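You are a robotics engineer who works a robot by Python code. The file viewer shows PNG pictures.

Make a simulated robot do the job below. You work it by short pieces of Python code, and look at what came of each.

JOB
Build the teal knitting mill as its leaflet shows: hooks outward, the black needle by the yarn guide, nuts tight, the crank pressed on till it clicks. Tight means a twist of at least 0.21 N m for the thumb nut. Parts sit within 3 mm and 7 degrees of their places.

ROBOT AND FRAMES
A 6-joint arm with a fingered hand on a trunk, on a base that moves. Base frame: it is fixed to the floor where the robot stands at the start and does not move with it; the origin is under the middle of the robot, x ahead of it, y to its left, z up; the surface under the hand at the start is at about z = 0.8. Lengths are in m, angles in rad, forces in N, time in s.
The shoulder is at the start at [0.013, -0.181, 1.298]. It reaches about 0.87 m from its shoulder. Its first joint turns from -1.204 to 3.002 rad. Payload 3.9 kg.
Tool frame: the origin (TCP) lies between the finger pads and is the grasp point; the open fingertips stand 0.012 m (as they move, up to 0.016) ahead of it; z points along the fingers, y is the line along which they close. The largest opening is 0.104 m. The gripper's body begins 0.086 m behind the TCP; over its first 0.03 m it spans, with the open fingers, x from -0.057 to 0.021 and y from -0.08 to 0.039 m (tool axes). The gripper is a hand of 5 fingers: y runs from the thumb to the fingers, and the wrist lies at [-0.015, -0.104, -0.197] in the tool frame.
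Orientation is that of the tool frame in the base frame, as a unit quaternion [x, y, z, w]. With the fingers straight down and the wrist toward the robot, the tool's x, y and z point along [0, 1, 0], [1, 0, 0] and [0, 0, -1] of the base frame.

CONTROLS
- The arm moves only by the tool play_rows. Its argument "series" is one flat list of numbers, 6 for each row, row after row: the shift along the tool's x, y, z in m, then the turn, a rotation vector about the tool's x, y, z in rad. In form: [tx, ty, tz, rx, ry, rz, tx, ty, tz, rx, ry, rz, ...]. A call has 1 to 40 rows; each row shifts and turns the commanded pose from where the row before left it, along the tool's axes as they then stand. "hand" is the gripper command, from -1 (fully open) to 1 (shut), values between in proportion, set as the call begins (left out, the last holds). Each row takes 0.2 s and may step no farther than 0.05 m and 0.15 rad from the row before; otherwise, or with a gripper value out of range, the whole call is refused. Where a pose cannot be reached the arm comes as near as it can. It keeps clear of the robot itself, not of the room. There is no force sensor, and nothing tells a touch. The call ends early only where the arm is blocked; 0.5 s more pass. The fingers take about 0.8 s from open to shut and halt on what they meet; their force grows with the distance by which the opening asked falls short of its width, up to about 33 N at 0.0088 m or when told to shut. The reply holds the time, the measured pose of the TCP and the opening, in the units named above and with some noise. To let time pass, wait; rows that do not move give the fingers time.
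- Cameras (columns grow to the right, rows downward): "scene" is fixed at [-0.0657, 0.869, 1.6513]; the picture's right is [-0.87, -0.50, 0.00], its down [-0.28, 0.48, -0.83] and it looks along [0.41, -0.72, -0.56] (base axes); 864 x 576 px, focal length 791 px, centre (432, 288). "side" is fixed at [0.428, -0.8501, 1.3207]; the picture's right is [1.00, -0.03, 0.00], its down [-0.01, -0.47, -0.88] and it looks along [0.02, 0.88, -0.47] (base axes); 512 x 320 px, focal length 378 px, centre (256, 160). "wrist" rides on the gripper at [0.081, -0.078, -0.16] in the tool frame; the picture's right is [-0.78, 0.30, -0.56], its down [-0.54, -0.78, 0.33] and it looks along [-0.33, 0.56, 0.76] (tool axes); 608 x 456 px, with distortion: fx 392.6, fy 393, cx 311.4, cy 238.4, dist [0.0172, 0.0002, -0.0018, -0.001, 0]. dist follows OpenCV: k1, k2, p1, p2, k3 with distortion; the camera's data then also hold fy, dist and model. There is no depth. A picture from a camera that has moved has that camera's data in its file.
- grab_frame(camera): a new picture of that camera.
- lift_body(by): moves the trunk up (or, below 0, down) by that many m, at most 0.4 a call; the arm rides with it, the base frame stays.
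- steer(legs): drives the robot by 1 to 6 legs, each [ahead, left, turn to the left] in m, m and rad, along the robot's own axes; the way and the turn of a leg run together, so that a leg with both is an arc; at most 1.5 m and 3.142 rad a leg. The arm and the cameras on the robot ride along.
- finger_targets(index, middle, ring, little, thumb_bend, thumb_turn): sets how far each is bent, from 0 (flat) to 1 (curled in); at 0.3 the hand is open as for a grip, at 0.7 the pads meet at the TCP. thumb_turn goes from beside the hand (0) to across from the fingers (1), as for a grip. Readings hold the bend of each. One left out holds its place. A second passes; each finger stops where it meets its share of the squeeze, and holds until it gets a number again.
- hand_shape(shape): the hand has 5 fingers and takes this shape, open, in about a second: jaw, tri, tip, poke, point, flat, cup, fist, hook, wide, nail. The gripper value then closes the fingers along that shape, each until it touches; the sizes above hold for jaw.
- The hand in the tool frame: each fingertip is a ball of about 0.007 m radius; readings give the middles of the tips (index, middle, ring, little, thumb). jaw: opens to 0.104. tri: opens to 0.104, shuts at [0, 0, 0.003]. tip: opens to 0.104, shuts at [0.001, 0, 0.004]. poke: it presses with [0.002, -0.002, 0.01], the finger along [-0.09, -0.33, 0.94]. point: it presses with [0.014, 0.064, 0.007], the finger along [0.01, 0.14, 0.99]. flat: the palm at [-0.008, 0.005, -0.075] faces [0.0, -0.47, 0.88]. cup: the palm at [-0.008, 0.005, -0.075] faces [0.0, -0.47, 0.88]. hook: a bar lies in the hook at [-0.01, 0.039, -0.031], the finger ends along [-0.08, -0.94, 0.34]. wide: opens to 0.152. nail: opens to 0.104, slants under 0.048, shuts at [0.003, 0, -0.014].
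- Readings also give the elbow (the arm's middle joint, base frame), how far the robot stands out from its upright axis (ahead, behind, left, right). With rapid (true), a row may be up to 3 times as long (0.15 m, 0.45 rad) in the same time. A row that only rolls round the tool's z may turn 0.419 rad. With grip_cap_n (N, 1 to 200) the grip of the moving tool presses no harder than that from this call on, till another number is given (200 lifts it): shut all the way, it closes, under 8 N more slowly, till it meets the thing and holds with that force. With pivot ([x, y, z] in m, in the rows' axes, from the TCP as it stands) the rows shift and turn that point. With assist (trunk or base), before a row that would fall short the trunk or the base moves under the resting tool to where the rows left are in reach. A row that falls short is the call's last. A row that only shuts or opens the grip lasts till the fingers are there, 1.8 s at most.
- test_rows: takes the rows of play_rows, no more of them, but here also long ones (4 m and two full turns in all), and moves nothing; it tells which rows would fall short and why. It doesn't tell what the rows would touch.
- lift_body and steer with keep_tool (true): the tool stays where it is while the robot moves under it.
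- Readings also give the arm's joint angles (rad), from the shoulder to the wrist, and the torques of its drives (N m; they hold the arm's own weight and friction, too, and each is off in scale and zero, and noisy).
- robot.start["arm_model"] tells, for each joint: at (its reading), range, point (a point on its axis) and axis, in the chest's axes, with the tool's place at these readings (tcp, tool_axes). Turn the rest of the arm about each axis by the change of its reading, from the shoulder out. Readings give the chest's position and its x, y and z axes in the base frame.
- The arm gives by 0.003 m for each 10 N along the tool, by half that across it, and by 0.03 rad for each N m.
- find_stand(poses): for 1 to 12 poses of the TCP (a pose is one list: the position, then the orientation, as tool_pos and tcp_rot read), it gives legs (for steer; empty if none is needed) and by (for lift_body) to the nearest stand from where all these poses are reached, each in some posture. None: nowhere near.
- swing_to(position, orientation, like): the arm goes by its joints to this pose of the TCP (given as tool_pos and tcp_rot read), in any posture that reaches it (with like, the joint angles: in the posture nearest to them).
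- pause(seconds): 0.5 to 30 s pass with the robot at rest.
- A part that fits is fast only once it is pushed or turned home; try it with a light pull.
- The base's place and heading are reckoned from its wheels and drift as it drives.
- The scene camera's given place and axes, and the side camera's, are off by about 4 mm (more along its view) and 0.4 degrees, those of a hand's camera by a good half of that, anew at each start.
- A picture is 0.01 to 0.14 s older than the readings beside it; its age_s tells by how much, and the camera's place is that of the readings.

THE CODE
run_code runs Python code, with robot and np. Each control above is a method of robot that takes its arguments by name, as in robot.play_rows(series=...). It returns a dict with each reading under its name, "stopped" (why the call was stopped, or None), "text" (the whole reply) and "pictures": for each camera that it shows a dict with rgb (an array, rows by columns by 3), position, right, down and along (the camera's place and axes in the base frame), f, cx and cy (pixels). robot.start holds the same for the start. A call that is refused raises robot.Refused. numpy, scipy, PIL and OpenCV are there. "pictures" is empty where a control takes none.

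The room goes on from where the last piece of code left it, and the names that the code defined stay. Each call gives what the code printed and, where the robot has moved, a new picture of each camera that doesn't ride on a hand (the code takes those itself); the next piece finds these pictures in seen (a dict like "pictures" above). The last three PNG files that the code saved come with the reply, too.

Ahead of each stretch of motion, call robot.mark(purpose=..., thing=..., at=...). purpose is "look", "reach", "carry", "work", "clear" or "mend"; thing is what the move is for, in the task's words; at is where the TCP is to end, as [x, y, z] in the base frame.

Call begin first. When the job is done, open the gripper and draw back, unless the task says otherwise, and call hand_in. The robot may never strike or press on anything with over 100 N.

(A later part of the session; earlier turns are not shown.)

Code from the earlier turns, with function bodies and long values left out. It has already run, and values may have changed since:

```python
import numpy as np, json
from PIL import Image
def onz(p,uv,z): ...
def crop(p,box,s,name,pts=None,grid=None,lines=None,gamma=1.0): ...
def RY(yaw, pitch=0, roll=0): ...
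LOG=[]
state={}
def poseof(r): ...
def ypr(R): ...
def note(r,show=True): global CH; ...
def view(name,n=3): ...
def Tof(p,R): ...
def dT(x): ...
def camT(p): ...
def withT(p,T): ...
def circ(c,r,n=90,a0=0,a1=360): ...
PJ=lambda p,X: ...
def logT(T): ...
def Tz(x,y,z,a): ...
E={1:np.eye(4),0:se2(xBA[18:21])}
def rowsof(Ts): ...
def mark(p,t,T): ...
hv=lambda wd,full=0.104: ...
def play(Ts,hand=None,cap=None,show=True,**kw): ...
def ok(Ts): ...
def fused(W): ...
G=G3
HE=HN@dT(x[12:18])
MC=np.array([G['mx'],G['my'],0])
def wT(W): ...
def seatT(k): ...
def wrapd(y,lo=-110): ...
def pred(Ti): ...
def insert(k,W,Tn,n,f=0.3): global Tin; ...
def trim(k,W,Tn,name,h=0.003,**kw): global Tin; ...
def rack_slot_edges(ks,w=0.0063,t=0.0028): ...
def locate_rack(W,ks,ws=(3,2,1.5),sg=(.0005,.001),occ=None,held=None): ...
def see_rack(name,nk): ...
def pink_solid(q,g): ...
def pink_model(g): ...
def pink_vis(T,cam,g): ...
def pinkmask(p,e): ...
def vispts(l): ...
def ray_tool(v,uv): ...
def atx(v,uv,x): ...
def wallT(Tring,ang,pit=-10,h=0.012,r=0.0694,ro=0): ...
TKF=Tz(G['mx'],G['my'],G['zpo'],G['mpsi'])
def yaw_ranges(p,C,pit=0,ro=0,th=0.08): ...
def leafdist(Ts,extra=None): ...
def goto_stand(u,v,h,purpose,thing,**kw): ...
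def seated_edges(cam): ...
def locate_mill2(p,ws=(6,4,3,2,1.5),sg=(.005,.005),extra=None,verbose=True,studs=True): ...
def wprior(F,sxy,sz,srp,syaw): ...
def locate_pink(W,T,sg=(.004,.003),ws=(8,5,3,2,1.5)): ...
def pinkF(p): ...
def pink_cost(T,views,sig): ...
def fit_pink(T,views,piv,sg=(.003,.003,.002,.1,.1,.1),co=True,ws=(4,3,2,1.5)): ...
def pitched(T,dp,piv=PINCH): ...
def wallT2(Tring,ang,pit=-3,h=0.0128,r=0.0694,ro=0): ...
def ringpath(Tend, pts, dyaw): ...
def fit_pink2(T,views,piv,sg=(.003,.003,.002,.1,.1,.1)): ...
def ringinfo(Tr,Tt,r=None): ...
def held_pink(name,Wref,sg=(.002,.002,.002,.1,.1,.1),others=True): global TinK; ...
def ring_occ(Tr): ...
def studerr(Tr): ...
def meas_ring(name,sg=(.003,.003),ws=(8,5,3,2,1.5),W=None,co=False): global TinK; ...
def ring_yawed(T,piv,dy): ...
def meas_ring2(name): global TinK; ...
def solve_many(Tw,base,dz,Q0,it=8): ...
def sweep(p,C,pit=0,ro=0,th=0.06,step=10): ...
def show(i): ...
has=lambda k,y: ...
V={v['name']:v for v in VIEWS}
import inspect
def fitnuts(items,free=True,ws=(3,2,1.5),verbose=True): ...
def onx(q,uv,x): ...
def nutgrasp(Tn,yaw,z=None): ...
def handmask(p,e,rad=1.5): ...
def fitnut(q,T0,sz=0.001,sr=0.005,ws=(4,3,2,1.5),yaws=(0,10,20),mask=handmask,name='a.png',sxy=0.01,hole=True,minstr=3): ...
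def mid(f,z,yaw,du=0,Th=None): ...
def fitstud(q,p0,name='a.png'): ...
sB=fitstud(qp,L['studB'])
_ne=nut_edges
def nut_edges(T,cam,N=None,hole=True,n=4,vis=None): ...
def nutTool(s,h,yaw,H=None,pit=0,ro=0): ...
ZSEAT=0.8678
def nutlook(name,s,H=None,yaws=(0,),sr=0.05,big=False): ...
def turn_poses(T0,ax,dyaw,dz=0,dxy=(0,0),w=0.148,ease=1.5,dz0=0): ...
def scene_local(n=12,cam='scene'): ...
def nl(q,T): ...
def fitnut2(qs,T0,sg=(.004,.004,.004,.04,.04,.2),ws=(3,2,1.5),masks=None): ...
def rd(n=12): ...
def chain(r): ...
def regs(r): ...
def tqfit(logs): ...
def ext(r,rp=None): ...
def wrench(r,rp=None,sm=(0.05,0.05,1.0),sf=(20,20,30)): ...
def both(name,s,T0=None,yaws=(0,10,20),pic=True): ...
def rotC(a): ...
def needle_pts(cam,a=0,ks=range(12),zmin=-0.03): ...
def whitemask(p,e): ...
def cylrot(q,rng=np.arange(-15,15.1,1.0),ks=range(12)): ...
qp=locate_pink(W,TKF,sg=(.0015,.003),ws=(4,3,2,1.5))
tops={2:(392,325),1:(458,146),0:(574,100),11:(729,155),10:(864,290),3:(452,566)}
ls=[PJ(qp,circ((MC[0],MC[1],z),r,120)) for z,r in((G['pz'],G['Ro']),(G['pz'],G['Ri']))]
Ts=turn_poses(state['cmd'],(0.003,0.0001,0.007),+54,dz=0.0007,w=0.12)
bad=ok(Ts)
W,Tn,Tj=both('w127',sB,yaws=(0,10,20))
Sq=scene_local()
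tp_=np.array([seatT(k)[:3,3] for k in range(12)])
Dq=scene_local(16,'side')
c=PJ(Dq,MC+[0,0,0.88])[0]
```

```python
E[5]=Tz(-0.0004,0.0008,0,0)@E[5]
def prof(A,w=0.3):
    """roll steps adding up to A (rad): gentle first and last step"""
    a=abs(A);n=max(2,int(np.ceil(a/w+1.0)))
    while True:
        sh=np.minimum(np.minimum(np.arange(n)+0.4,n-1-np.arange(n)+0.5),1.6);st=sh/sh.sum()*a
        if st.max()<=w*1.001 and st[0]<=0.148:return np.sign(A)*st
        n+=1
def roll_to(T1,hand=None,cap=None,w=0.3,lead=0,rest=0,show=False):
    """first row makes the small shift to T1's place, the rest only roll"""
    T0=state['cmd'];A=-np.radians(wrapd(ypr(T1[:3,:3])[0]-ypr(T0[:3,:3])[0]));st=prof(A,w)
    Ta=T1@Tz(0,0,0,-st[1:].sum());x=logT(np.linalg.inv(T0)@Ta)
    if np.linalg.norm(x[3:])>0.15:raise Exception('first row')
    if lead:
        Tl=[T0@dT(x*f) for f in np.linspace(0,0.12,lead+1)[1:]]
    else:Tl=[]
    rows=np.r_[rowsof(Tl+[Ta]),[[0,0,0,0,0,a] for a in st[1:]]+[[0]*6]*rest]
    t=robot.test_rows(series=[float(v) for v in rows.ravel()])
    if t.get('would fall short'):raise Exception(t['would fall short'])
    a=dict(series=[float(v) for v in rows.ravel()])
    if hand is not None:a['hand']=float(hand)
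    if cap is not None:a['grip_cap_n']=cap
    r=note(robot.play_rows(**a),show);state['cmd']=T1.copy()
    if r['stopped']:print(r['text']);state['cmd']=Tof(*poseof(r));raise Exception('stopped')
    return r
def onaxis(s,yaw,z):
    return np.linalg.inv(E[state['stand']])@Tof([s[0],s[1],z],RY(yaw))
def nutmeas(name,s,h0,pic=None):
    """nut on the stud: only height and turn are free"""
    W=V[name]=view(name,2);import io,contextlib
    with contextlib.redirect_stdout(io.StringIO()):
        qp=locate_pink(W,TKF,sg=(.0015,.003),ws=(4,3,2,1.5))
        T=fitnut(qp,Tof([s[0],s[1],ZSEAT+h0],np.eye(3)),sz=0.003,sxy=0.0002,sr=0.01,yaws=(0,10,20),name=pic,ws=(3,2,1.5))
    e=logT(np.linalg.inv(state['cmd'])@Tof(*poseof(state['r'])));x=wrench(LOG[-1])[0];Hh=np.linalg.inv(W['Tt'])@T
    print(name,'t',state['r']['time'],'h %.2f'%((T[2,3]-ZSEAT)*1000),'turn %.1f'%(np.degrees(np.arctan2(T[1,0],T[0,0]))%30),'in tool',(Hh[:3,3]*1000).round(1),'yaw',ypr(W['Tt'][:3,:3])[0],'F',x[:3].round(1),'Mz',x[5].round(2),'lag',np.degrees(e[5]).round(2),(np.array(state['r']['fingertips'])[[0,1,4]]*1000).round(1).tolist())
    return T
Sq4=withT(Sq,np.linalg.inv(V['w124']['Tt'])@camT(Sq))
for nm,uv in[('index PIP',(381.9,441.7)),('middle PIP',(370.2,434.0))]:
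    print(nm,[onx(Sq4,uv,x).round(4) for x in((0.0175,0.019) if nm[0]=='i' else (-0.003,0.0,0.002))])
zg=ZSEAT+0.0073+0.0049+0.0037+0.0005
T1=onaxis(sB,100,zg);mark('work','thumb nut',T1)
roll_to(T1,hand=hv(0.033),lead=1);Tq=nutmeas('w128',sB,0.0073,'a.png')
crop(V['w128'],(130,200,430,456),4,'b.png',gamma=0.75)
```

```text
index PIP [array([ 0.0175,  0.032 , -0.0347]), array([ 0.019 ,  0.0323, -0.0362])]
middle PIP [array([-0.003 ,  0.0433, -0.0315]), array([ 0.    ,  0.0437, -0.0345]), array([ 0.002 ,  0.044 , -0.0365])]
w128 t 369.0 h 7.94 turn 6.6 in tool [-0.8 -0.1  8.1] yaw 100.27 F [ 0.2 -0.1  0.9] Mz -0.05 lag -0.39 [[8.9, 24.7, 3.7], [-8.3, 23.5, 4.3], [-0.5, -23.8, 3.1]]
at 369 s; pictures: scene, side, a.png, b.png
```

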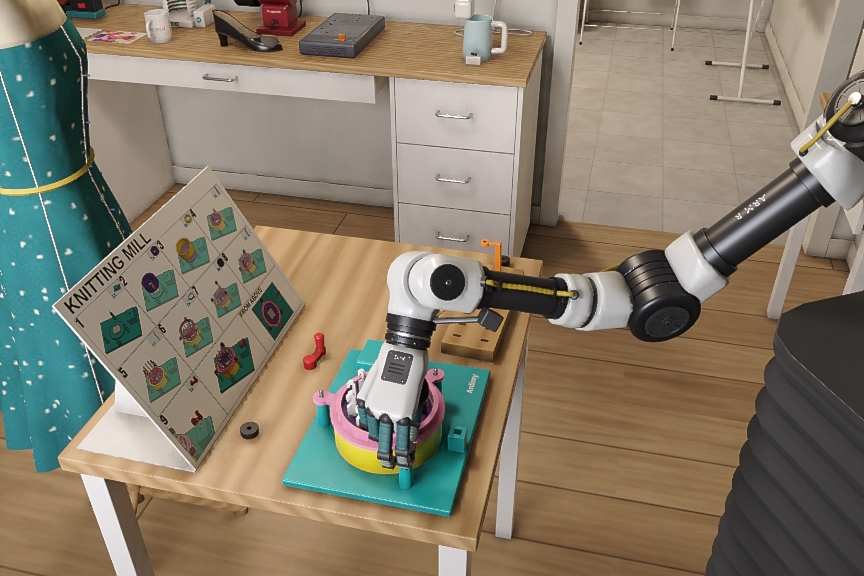

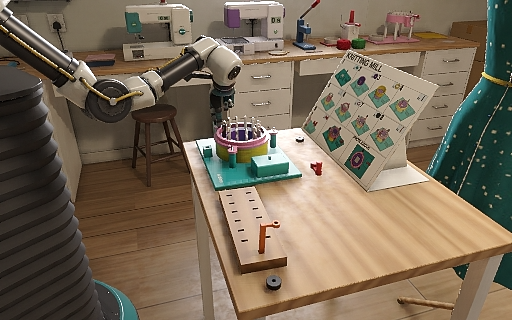

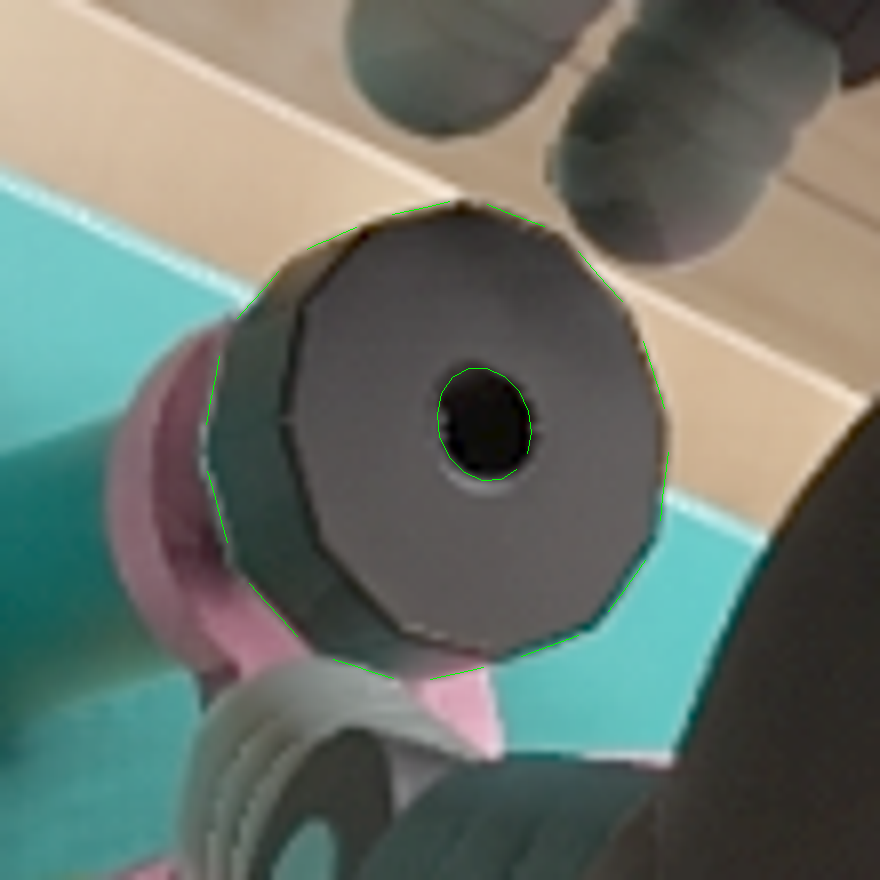

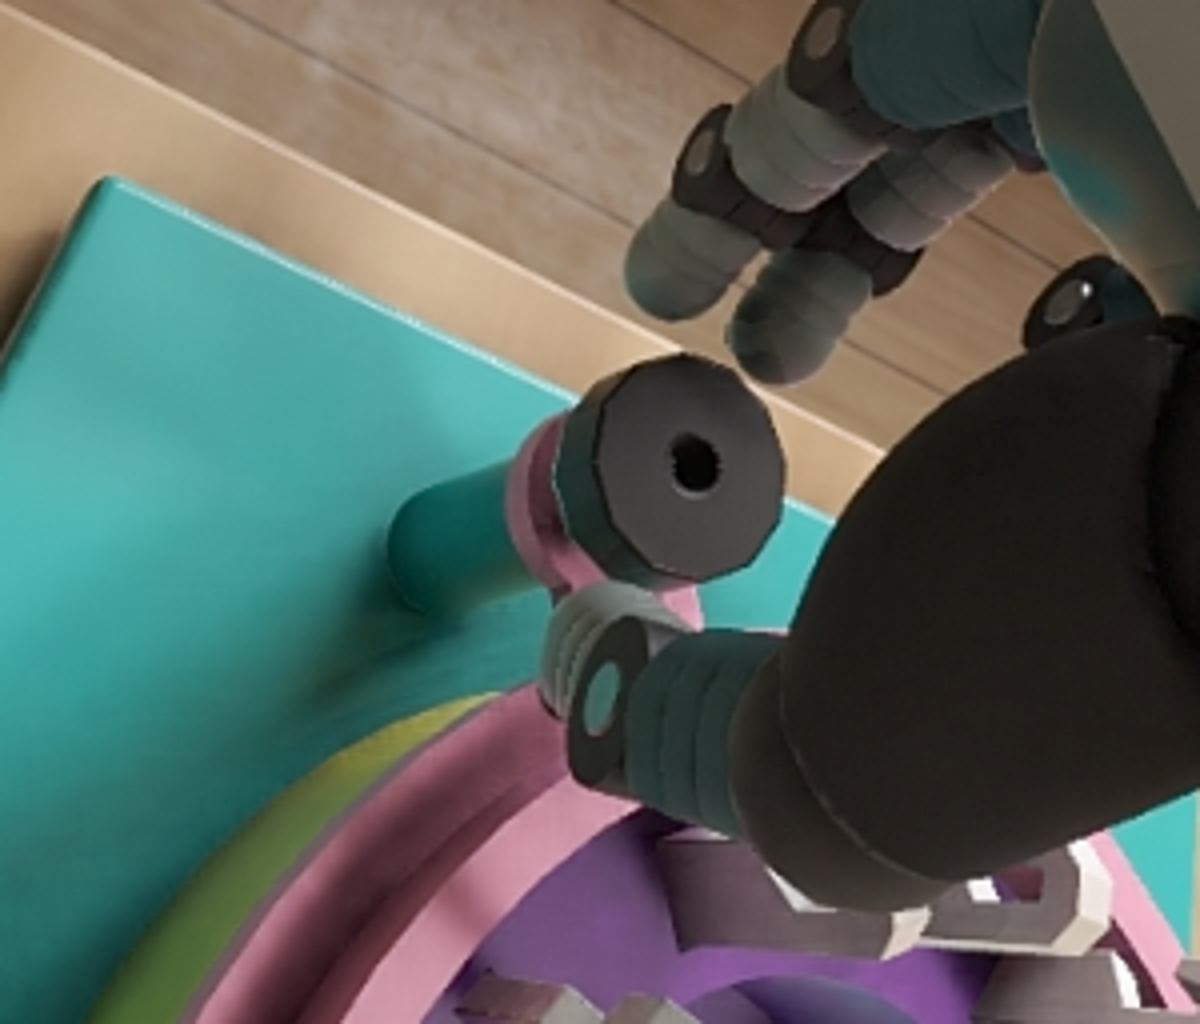

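```python
def turn_stroke(s,y1,z1,cap=10,w=0.28,lead=2,rest=0):
    T1=onaxis(s,y1,z1);mark('work','thumb nut',T1);return roll_to(T1,hand=1,cap=cap,w=w,lead=lead,rest=rest)
def back_stroke(s,y0,z0,wd=0.033,w=0.36):
    T1=onaxis(s,y0,z0);mark('work','thumb nut',T1);return roll_to(T1,hand=hv(wd),w=w,lead=1)
turn_stroke(sB,9,zg-0.0015);Tq=nutmeas('w129',sB,0.0075,'a.png')
```

```text
w129 t 371.9 h 7.84 turn 15.7 in tool [-1.6  0.6  7.5] yaw 8.67 F [ 0.7  4.8 -1. ] Mz 0.03 lag 0.22 [[8.5, 14.1, 4.6], [-8.9, 17.7, 4.0], [-0.4, -17.7, 2.5]]
at 372 s; pictures: scene, side, a.png
```

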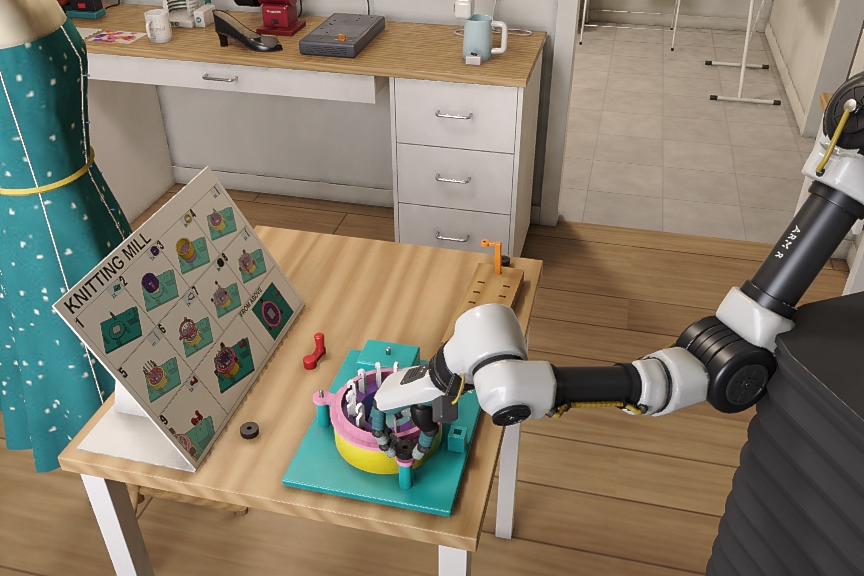

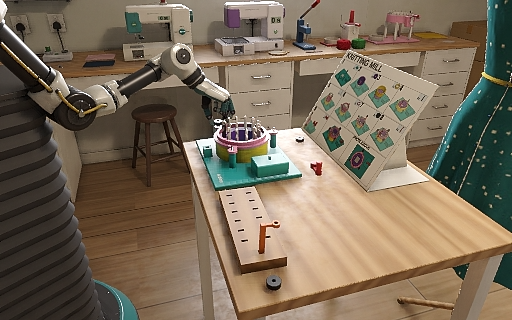

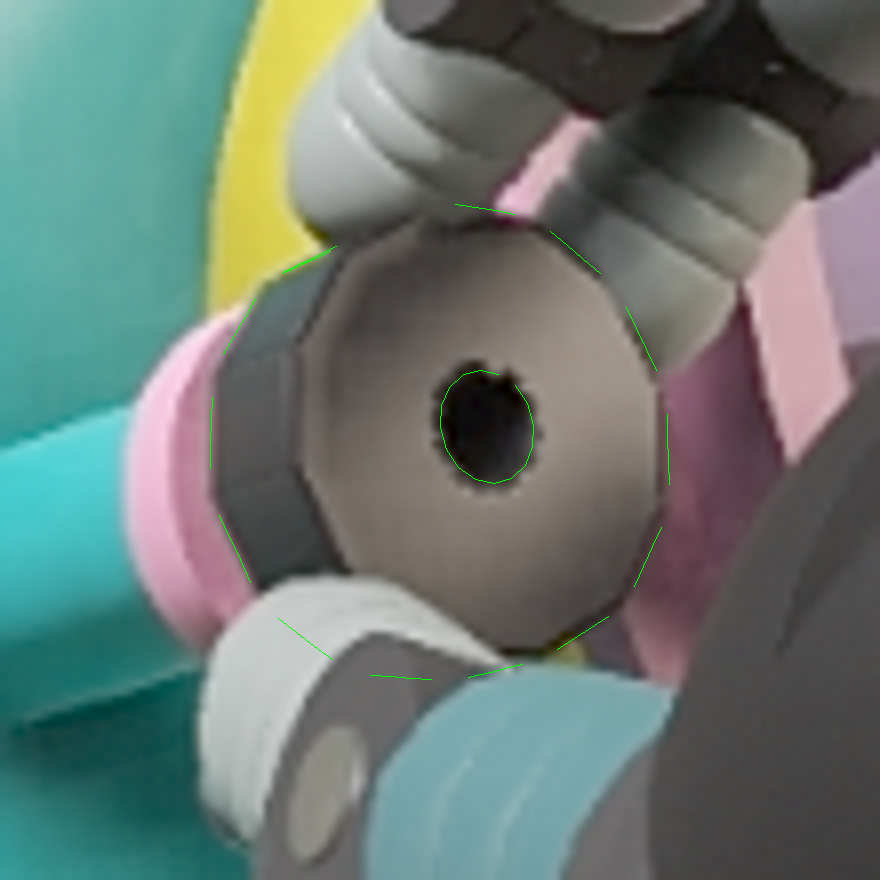

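```python
nv=[130]
def nm_():
    nv[0]+=1;return 'w%d'%nv[0]
for i in range(3):
    back_stroke(sB,101,zg-0.0005);Tq=nutmeas(nm_(),sB,0.0075)
    turn_stroke(sB,9,zg-0.003,lead=3);x=wrench(LOG[-1])[0];print('   end: F',x[:3].round(1),'Mz',x[5].round(2),(np.array(state['r']['fingertips'])[[0,1,4]]*1000).round(1).tolist())
Tq=nutmeas(nm_(),sB,0.007,'a.png')
```

```text
w131 t 374.0 h 7.81 turn 17.3 in tool [-1.3  0.4  8.3] yaw 101.23 F [-0.1  0.1  1.3] Mz -0.06 lag -0.2 [[9.5, 24.2, 3.6], [-9.1, 23.3, 3.8], [0.0, -24.5, 2.9]]
   end: F [0.7 3.5 1. ] Mz 0.05 [[9.1, 14.9, 4.4], [-8.3, 16.8, 4.1], [0.8, -18.4, 2.4]]
w132 t 378.6 h 7.40 turn 18.1 in tool [-0.5  0.5  8.1] yaw 101.07 F [-0.  -0.   1.1] Mz -0.05 lag -0.2 [[8.9, 24.5, 3.2], [-9.1, 23.4, 3.7], [0.6, -25.4, 3.2]]
   end: F [1.7 3.8 0.4] Mz 0.03 [[8.6, 15.2, 4.8], [-9.1, 16.5, 3.6], [-0.6, -18.6, 3.2]]
w133 t 383.2 h 7.10 turn 19.1 in tool [-1.2  1.2  8.4] yaw 101.07 F [ 0.2 -0.   0.6] Mz 0.03 lag -0.2 [[9.7, 23.6, 4.6], [-8.8, 24.4, 4.5], [0.2, -25.0, 3.5]]
   end: F [0.2 2.9 2.3] Mz 0.07 [[8.8, 14.8, 3.3], [-8.3, 17.1, 3.1], [0.3, -18.6, 2.3]]
w134 t 385.8 h 7.06 turn 21.2 in tool [-0.8  0.3  7.5] yaw 9.04 F [0.2 2.9 2.3] Mz 0.07 lag -0.12 [[8.8, 14.8, 3.3], [-8.3, 17.1, 3.1], [0.3, -18.6, 2.3]]
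at 386 s; pictures: scene, side, a.png
```

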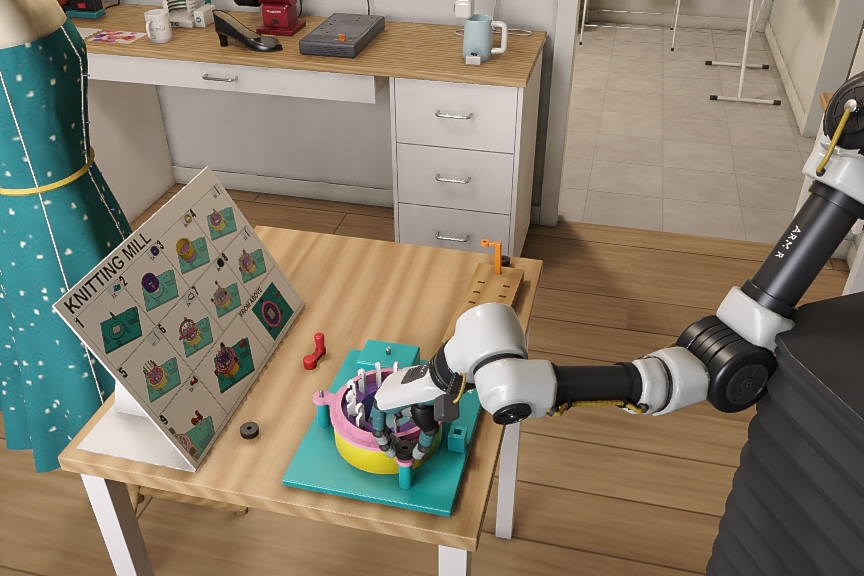

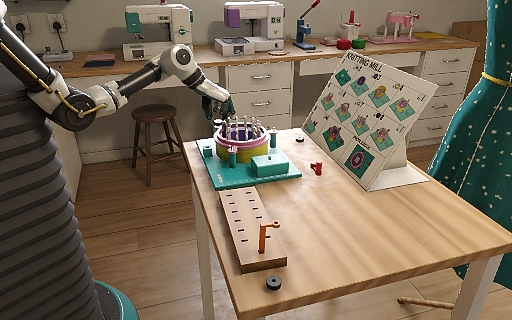

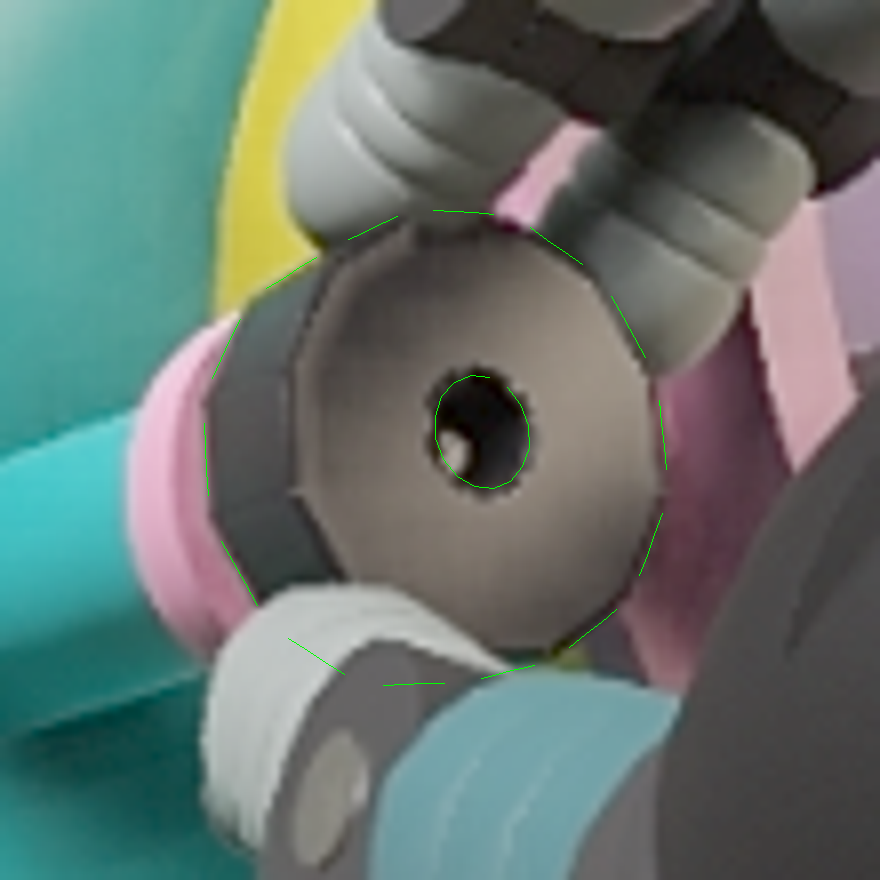

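```python
print(state['r']['time'],ypr(state['cmd'][:3,:3]),state['cmd'][:3,3],zg,nv)
def hgt(T):return T[2,3]-ZSEAT
def run_down(s,y0,y1,h,n,cap=10,thr=0.17):
    for i in range(n):
        z=max(ZSEAT+h+0.0086,0.8812)
        back_stroke(s,y0,z);T=nutmeas(nm_(),s,h);h=0.5*(hgt(T)+h-0.0003)
        turn_stroke(s,y1,z-0.0012,lead=3,cap=cap);x=wrench(LOG[-1])[0]
        print('   end: F',x[:3].round(1),'Mz',x[5].round(2),(np.array(state['r']['fingertips'])[[0,1,4]]*1000).round(1).tolist())
        if x[5]>thr or np.linalg.norm(x[:3])>10:break
    return h,x[5]
hB,mz=run_down(sB,101,9,0.0071,7)
Tq=nutmeas(nm_(),sB,hB,'a.png')
```

```text
385.8 [ 9.05 -0.    0.  ] [0.33685499 0.24190672 0.8812    ] 0.8842 [134]
w135 t 387.9 h 7.04 turn 20.2 in tool [-0.8  0.6  8.3] yaw 100.95 F [0.2 0.3 0.6] Mz -0.05 lag -0.08 [[8.5, 24.3, 4.6], [-8.4, 22.8, 4.0], [-0.3, -25.5, 2.9]]
   end: F [1.6 3.2 0.8] Mz 0.07 [[8.2, 15.3, 4.1], [-9.1, 17.4, 3.8], [-0.1, -19.3, 2.7]]
w136 t 392.8 h 6.63 turn 22.1 in tool [-0.8  0.8  8.9] yaw 101.23 F [-0.4 -0.6  1.3] Mz 0.04 lag -0.31 [[8.7, 22.5, 3.8], [-9.2, 23.6, 4.5], [0.3, -24.8, 2.4]]
   end: F [1.4 3.6 0.2] Mz 0.06 [[9.0, 14.5, 3.7], [-8.8, 16.4, 3.4], [1.2, -19.2, 3.5]]
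w137 t 397.2 h 6.30 turn 19.7 in tool [-1.2  0.9  8.3] yaw 101.37 F [0.1 0.3 0.8] Mz -0.02 lag -0.43 [[8.9, 22.2, 4.3], [-8.9, 23.3, 4.2], [0.4, -25.2, 2.2]]
   end: F [-0.7  2.  -1.3] Mz 0.06 [[8.7, 16.3, 4.8], [-8.6, 17.3, 4.3], [0.2, -17.0, 3.0]]
w138 t 401.8 h 6.12 turn 21.2 in tool [-1.1  0.3  9.2] yaw 101.34 F [-0.   0.1  0.8] Mz -0.06 lag -0.43 [[8.1, 24.1, 4.0], [-9.0, 22.9, 5.1], [0.6, -24.9, 2.6]]
   end: F [1.6 3.1 0.7] Mz 0.07 [[9.5, 16.2, 3.1], [-9.4, 15.5, 4.0], [1.1, -18.0, 3.3]]
w139 t 406.4 h 5.81 turn 23.6 in tool [-1.5  0.5  8.8] yaw 101.47 F [0.  0.1 0.6] Mz -0.05 lag -0.54 [[8.8, 23.3, 4.1], [-9.3, 23.4, 3.7], [-0.1, -25.3, 3.4]]
   end: F [-0.1  2.3 -1.1] Mz 0.06 [[9.1, 16.0, 3.0], [-9.2, 16.9, 4.4], [0.3, -18.6, 2.8]]
w140 t 411.0 h 5.64 turn 24.4 in tool [-0.8  0.9  9. ] yaw 101.41 F [0.  0.1 0.7] Mz 0.05 lag -0.54 [[8.4, 23.1, 3.1], [-9.1, 22.7, 3.9], [0.2, -24.2, 2.3]]
   end: F [ 2.3  3.4 -1.9] Mz 0.04 [[9.0, 15.2, 4.7], [-9.6, 16.5, 4.3], [0.7, -17.5, 3.5]]
w141 t 415.5 h 5.43 turn 25.6 in tool [-1.5  0.6  9.4] yaw 101.26 F [ 0.1 -0.1  1. ] Mz 0.07 lag -0.43 [[8.6, 24.2, 4.2], [-9.0, 22.6, 4.4], [-0.9, -24.6, 3.2]]
   end: F [2.2 3.4 0.5] Mz 0.09 [[8.7, 15.6, 3.8], [-7.8, 17.3, 4.5], [0.2, -17.8, 1.9]]
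w142 t 418.3 h 4.98 turn 23.6 in tool [-0.8  0.3  9.1] yaw 9.13 F [2.2 3.4 0.5] Mz 0.09 lag -0.19 [[8.7, 15.6, 3.8], [-7.8, 17.3, 4.5], [0.2, -17.8, 1.9]]
at 418 s; pictures: scene, side, a.png
```

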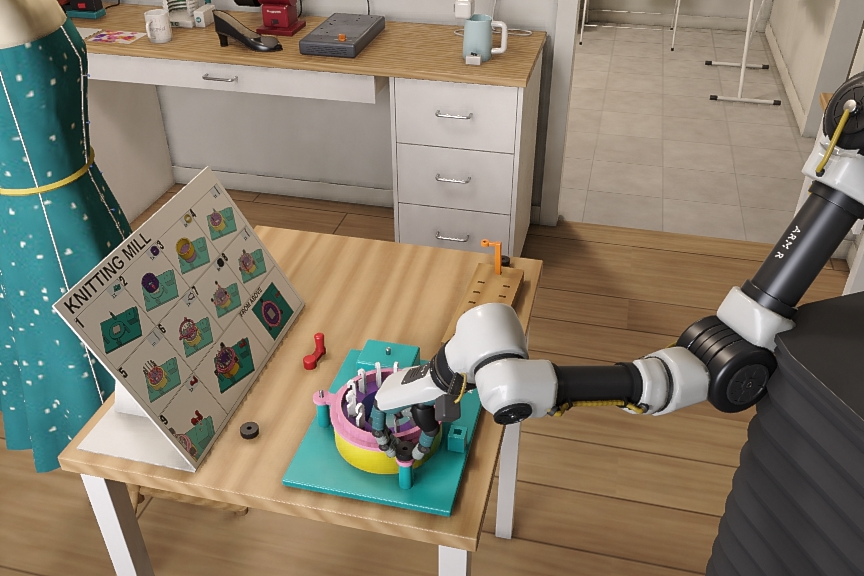

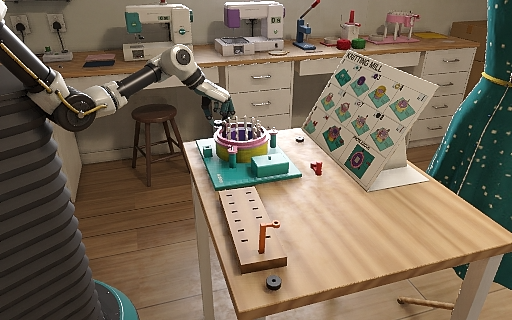

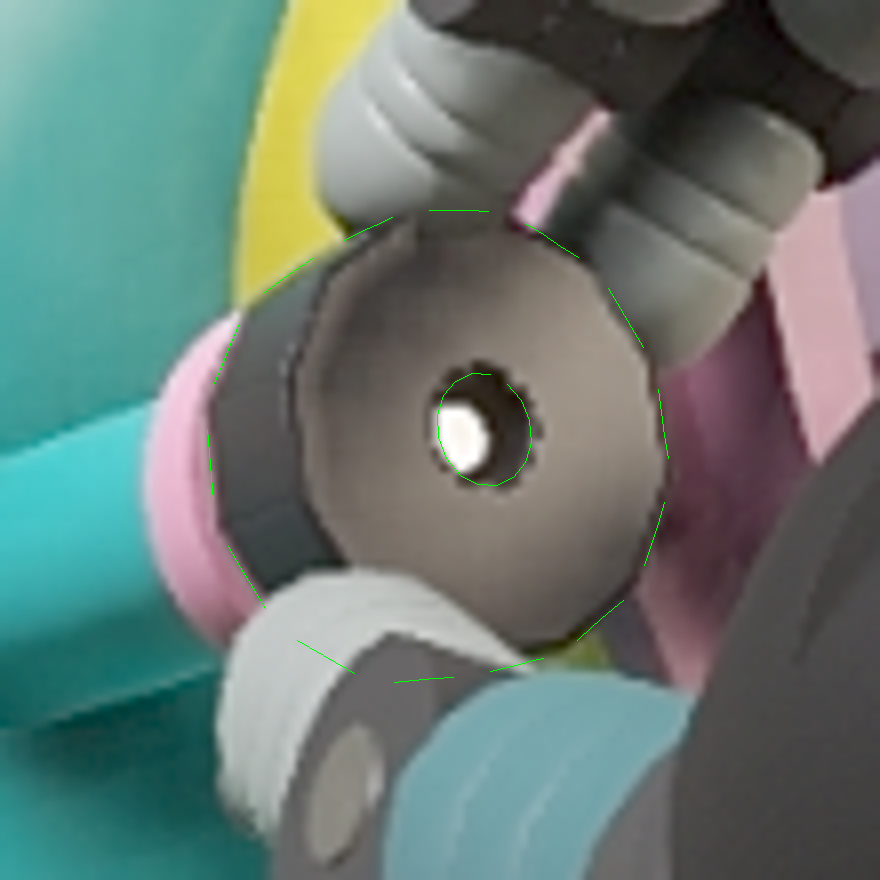

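```python
hB,mz=run_down(sB,101,9,0.0052,10,cap=12)
Tq=nutmeas(nm_(),sB,hB,'a.png')
```

```text
w143 t 420.3 h 5.08 turn 25.1 in tool [-0.8  0.6  9.7] yaw 101.6 F [0.3 0.  0.9] Mz 0.07 lag -0.77 [[9.2, 24.2, 4.5], [-7.6, 24.1, 4.6], [-0.2, -24.0, 3.5]]
   end: F [0.9 3.2 1.7] Mz 0.07 [[9.1, 14.9, 4.6], [-7.8, 16.5, 3.8], [0.7, -18.1, 2.2]]
w144 t 424.9 h 4.89 turn 24.6 in tool [-0.7  0.5 10.3] yaw 101.69 F [0.2 0.1 0.3] Mz 0.02 lag -0.77 [[8.3, 22.8, 4.2], [-8.0, 24.0, 4.2], [-0.1, -24.9, 3.5]]
   end: F [ 1.3  3.3 -1.2] Mz 0.06 [[8.7, 16.4, 3.7], [-8.6, 17.0, 4.1], [1.5, -18.5, 2.7]]
w145 t 429.5 h 4.72 turn 21.5 in tool [-1.4  1.  10. ] yaw 101.74 F [0.2 0.3 0.4] Mz -0.05 lag -0.66 [[9.6, 24.3, 3.4], [-9.3, 22.8, 3.8], [-0.1, -24.2, 2.8]]
   end: F [ 1.3  3.6 -1.1] Mz 0.08 [[9.9, 14.8, 3.7], [-8.9, 17.5, 3.2], [0.9, -17.6, 3.3]]
w146 t 434.3 h 4.60 turn 20.0 in tool [-0.8  1.   9.6] yaw 101.41 F [-0.2 -0.3  0.5] Mz 0.05 lag -0.31 [[9.0, 24.1, 3.8], [-8.8, 23.5, 4.1], [-0.1, -25.3, 2.6]]
   end: F [ 2.6  3.7 -0.5] Mz 0.09 [[9.2, 14.9, 4.1], [-7.6, 16.3, 4.3], [0.1, -18.4, 3.2]]
w147 t 438.9 h 4.18 turn 22.0 in tool [-0.9  0.3 10. ] yaw 101.73 F [0.2 0.  0.5] Mz -0.07 lag -0.77 [[7.4, 23.8, 3.6], [-7.5, 23.6, 4.6], [0.1, -24.0, 2.6]]
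   end: F [0.1 3.1 0.4] Mz 0.07 [[8.5, 15.2, 4.1], [-9.4, 17.3, 4.2], [1.5, -18.5, 2.3]]
w148 t 443.6 h 3.99 turn 20.5 in tool [-0.9  0.9 10.7] yaw 101.62 F [0.3 0.1 0.3] Mz -0.03 lag -0.66 [[8.9, 23.6, 4.5], [-9.4, 24.1, 4.1], [0.3, -24.9, 3.8]]
   end: F [ 0.5  5.2 -1.4] Mz 0.36 [[9.8, 13.8, 3.3], [-10.0, 17.0, 4.0], [-4.9, -17.2, 2.1]]
w149 t 446.3 h 3.85 turn 16.4 in tool [-2.3  1.   9.7] yaw 9.71 F [ 0.5  5.2 -1.4] Mz 0.36 lag -0.77 [[9.8, 13.8, 3.3], [-10.0, 17.0, 4.0], [-4.9, -17.2, 2.1]]
at 446 s; pictures: scene, side, a.png
```

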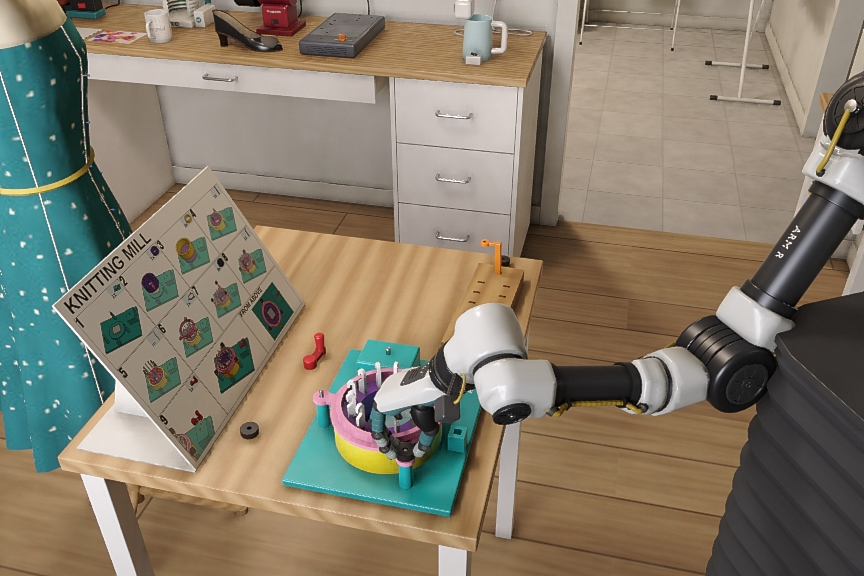

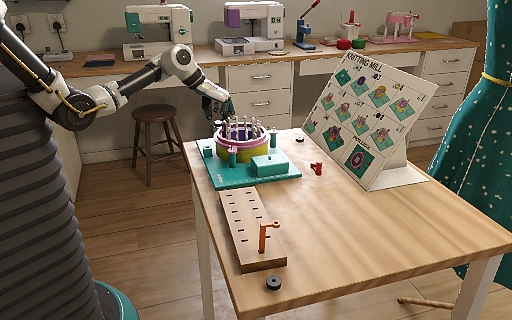

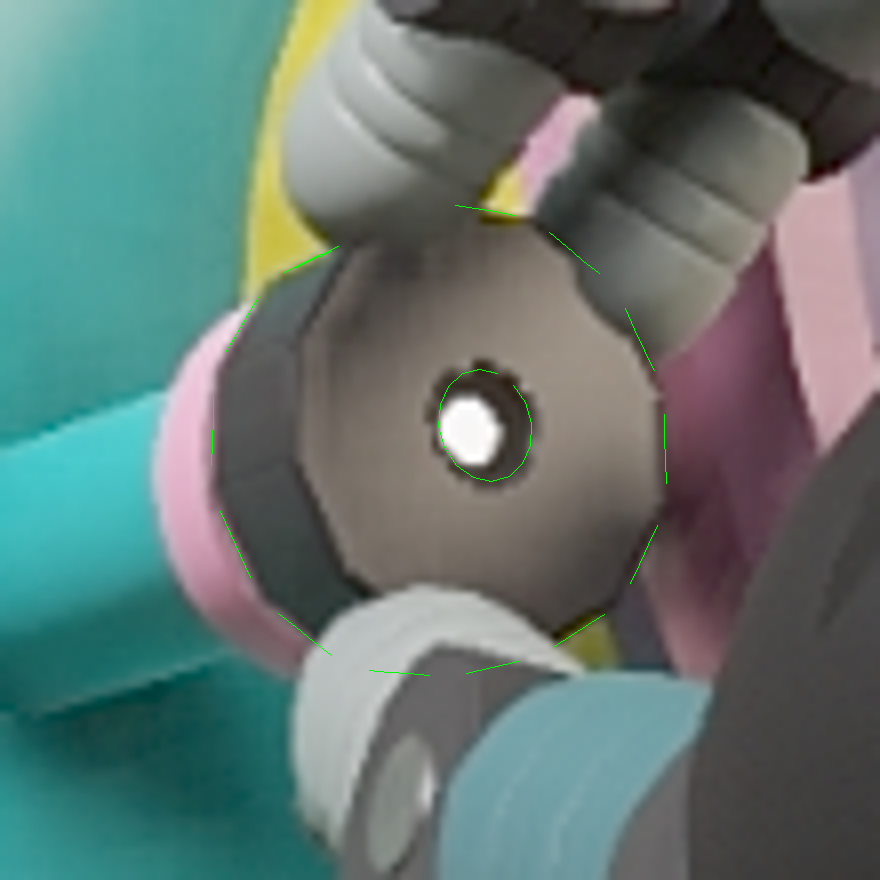

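```python
T1=state['cmd']@Tz(0,0,0,np.radians(6));mark('work','thumb nut',T1)
Ts=[state['cmd']@Tz(0,0,0,np.radians(a)) for a in(0.2,0.5,1.5,3.0,4.5,6,6)]
r=play(Ts,hand=1,cap=18,show=False);Tq=nutmeas(nm_(),sB,0.0039,'a.png')
r=note(robot.pause(seconds=0.5),False);print(wrench(r)[0].round(2),r['fingertips'])
Sq=scene_local();c=PJ(Sq,MC+[0,0,0.86])[0];crop(Sq,(c[0]-90,c[1]-75,c[0]+90,c[1]+85),6,'b.png',gamma=0.8,pts=PJ(Sq,tp_))
```

```text
w150 t 447.8 h 4.03 turn 8.7 in tool [-1.2  0.6  9.9] yaw 4.01 F [ 0.3  4.5 -1. ] Mz 0.35 lag -1.08 [[9.1, 14.7, 3.5], [-8.7, 15.9, 3.9], [-1.8, -17.4, 1.7]]
[ 0.19 -1.65 -0.1  -0.01 -0.    0.17] [[0.0084, 0.0169, 0.0042], [-0.0092, 0.0153, 0.0041], [-0.0252, -0.0038, -0.0651], [-0.0366, -0.0044, -0.07], [0.0005, -0.0177, 0.003]]
   scene [('scene', 224, 0.21)] [-0.5 -0.2  0.3  1.7]
at 448 s; pictures: scene, side, a.png, b.png
```

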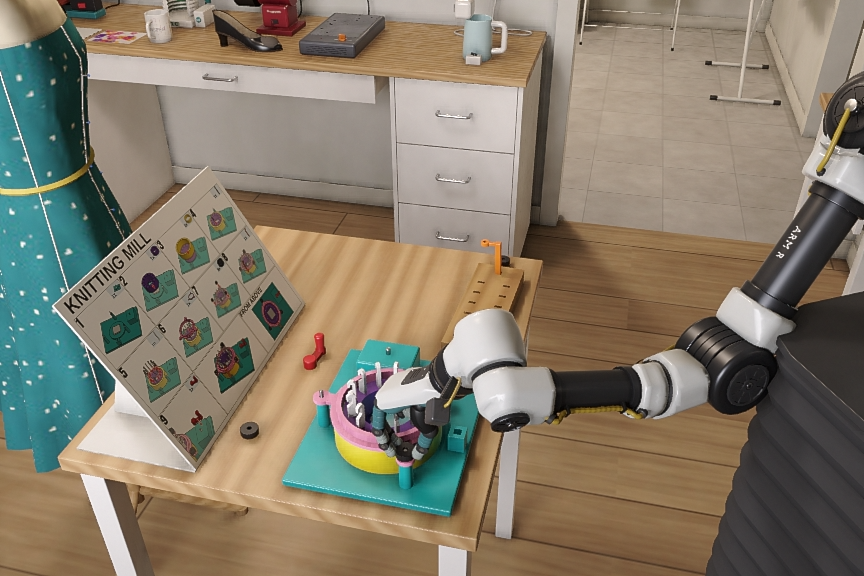

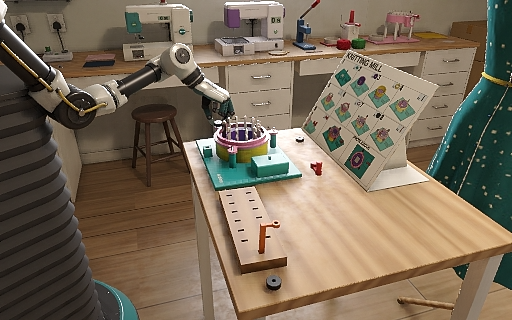

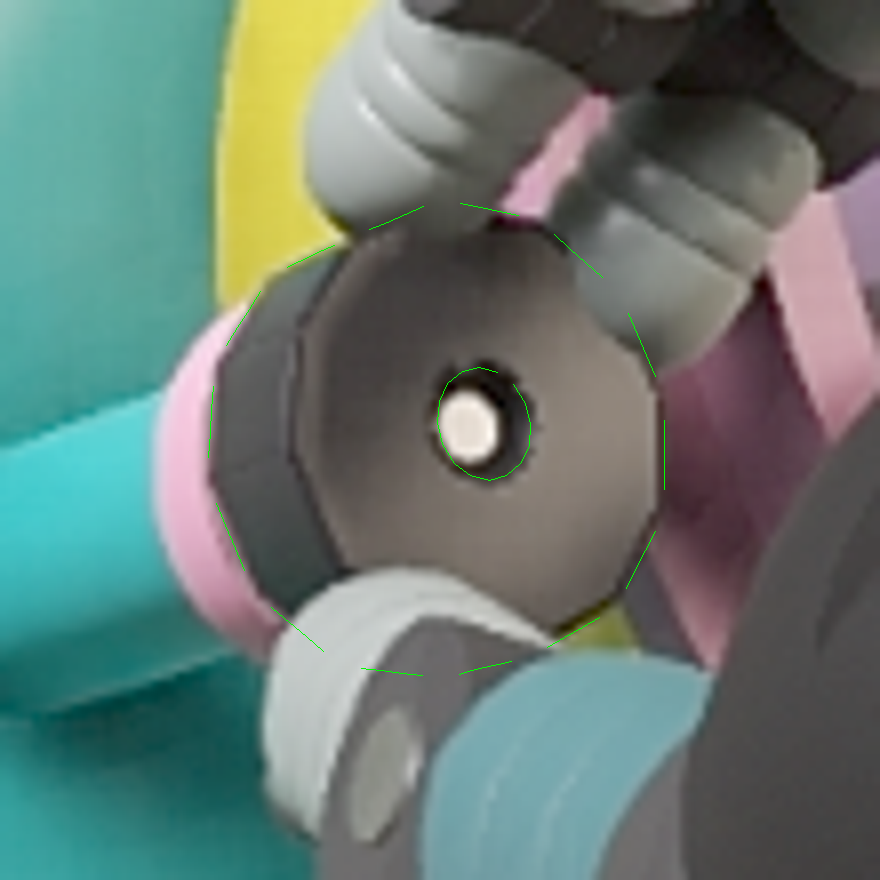

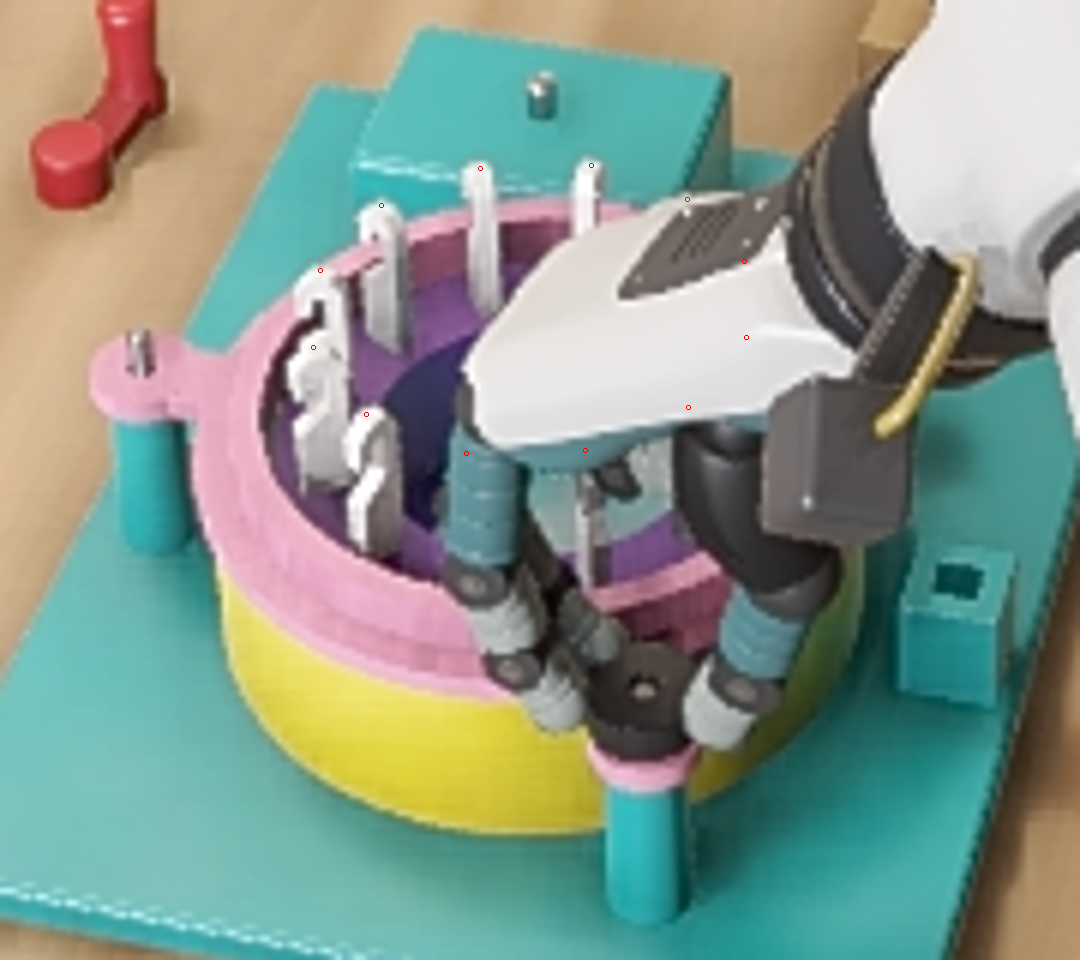

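```python
Tq=nutmeas(nm_(),sB,0.0039,'a.png')
for r in LOG[-4:]:print(r['time'],r['joint torques'],r['joint angles'],ypr(poseof(r)[1]),r['gripper_width'],r['bend'])
for nm in['w148','w149','w150','w151']:
    W=V[nm];qp=withT(W,wT(W));T=fitnut(qp,Tof([sB[0],sB[1],ZSEAT+0.004],np.eye(3)),sz=0.003,sxy=0.001,sr=0.01,yaws=(0,10,20),name=None,ws=(3,2,1.5));print(nm,np.degrees(np.arctan2(T[1,0],T[0,0]))%30,ypr(W['Tt'][:3,:3])[0])
```

```text
w151 t 448.3 h 5.99 turn 9.4 in tool [ 1.8 -0.4  8.1] yaw 3.93 F [ 0.2 -1.7 -0.1] Mz 0.17 lag -0.92 [[8.4, 16.9, 4.2], [-9.2, 15.3, 4.1], [0.5, -17.7, 3.0]]
443.6 [18.46, 3.76, -0.39, 6.13, -0.09, 0.05, 0.08] [0.59, 0.262, 0.0, 1.297, 0.766, -1.52, -0.953] [101.71   0.11   0.01] 0.0348 [0.57, 0.57, 0.95, 0.96, 0.56, 1.0]
446.3 [15.11, 1.34, -0.36, 6.52, -2.17, -0.58, 0.19] [0.436, -0.08, 0.0, 1.401, -0.469, -1.312, 0.67] [9.82 0.15 0.18] 0.0193 [0.65, 0.62, 1.0, 1.0, 0.62, 1.0]
447.8 [15.52, 0.91, -0.4, 6.34, -2.1, -0.56, 0.21] [0.45, -0.096, 0.0, 1.367, -0.539, -1.332, 0.777] [ 4.13 -0.17  0.16] 0.0172 [0.63, 0.63, 1.0, 1.0, 0.62, 1.0]
448.3 [16.9, -1.44, -0.28, 6.61, -0.98, 0.44, 0.29] [0.45, -0.096, 0.0, 1.367, -0.541, -1.335, 0.775] [ 3.97 -0.24 -0.09] 0.0172 [0.63, 0.64, 1.0, 1.0, 0.62, 1.0]
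  nut fit 41.4 ('w148', 69, 0.14) sd [ 0.2   0.28  0.47  9.24  9.09 26.71]
w148 22.008274255162146 101.62
  nut fit 19.2 ('w149', 40, 0.16) sd [ 0.33  0.33  0.72  9.74  9.89 30.44]
w149 16.422148590561843 9.71
  nut fit 17.8 ('w150', 37, 0.21) sd [ 0.44  0.32  0.78  9.62  9.85 37.83]
w150 8.279441549561382 4.01
  nut fit 9.3 ('w151', 25, 0.37) sd [ 0.58  0.66  1.08  9.85  9.87 49.13]
w151 14.311360702939773 3.93
at 448 s; pictures: a.png
```

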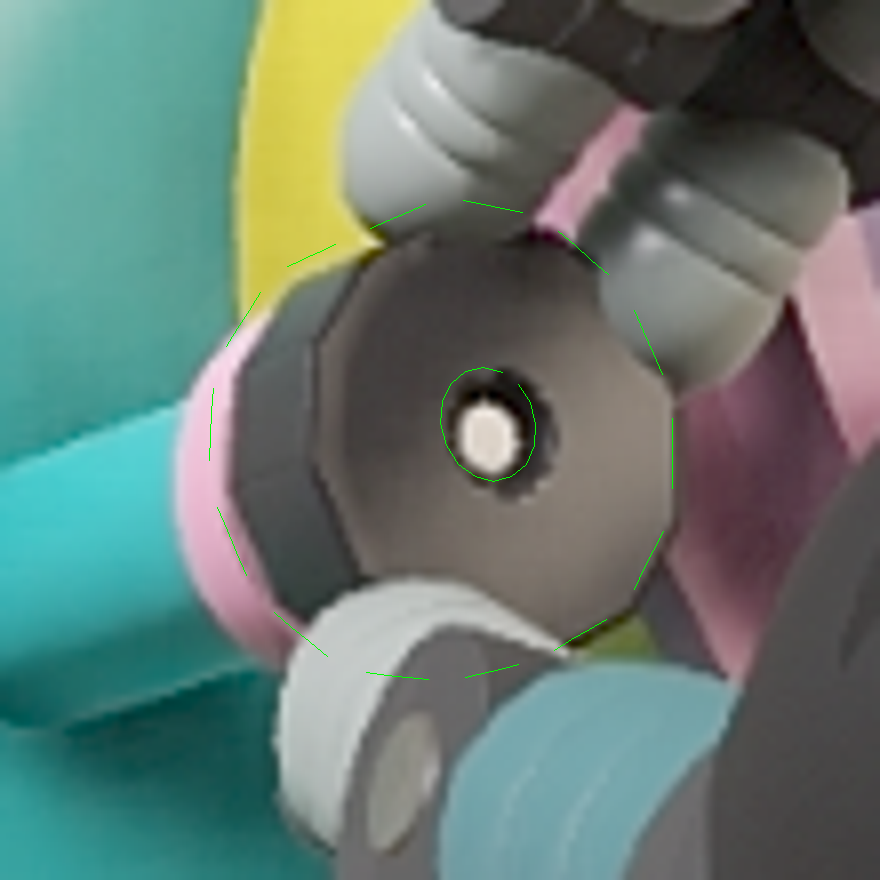

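```python
def nutturn(W,H0,pic=None):
    """turn of the nut (deg mod 30, world) from its outline and top crease, fitted in the tool frame"""
    global nut_edges
    keep=nut_edges
    def ne(T,cam,N=None,hole=True,n=4,vis=None):
        es,wt,fr=_ne(T,cam,N,hole,6,vis);wt[wt==0.4]=0.8
        if hole:wt[-16:]=0.3
        return es,wt,fr
    nut_edges=ne
    try:
        import io,contextlib
        with contextlib.redirect_stdout(io.StringIO()):H_=fitnut(withT(W,HE),H0,sz=0.001,sr=0.02,yaws=(0,7.5,15,22.5),name=pic,ws=(5,4,3,2,1.5),mask=lambda p,e:handmask(p,e,3))
    finally:nut_edges=keep
    T=E[W['stand']]@fused(W)@H_;return np.degrees(np.arctan2(T[1,0],T[0,0]))%30,H_
H0=Tof([-0.001,0.0006,0.0098],np.diag([1.,-1,-1]))
out=Image.new('RGB',(1320,1320))
for i,nm in enumerate(['w148','w149','w150','w151']):
    a,H_=nutturn(V[nm],H0,'a.png');print(nm,round(a,1),H_[:3,3].round(4),state['fitstat']);out.paste(Image.open('a.png').resize((660,660)),(660*(i%2),660*(i//2)))
out.save('a.png')
```

```text
w148 22.3 [-0.0011  0.0012  0.0111] [('w148', 110, 0.18)]
w149 15.8 [-0.0023  0.001   0.01  ] [('w149', 67, 0.29)]
w150 11.0 [-0.0009  0.0011  0.0106] [('w150', 57, 0.26)]
w151 4.3 [-0.0004  0.001   0.0111] [('w151', 55, 0.35)]
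at 448 s; pictures: a.png
```

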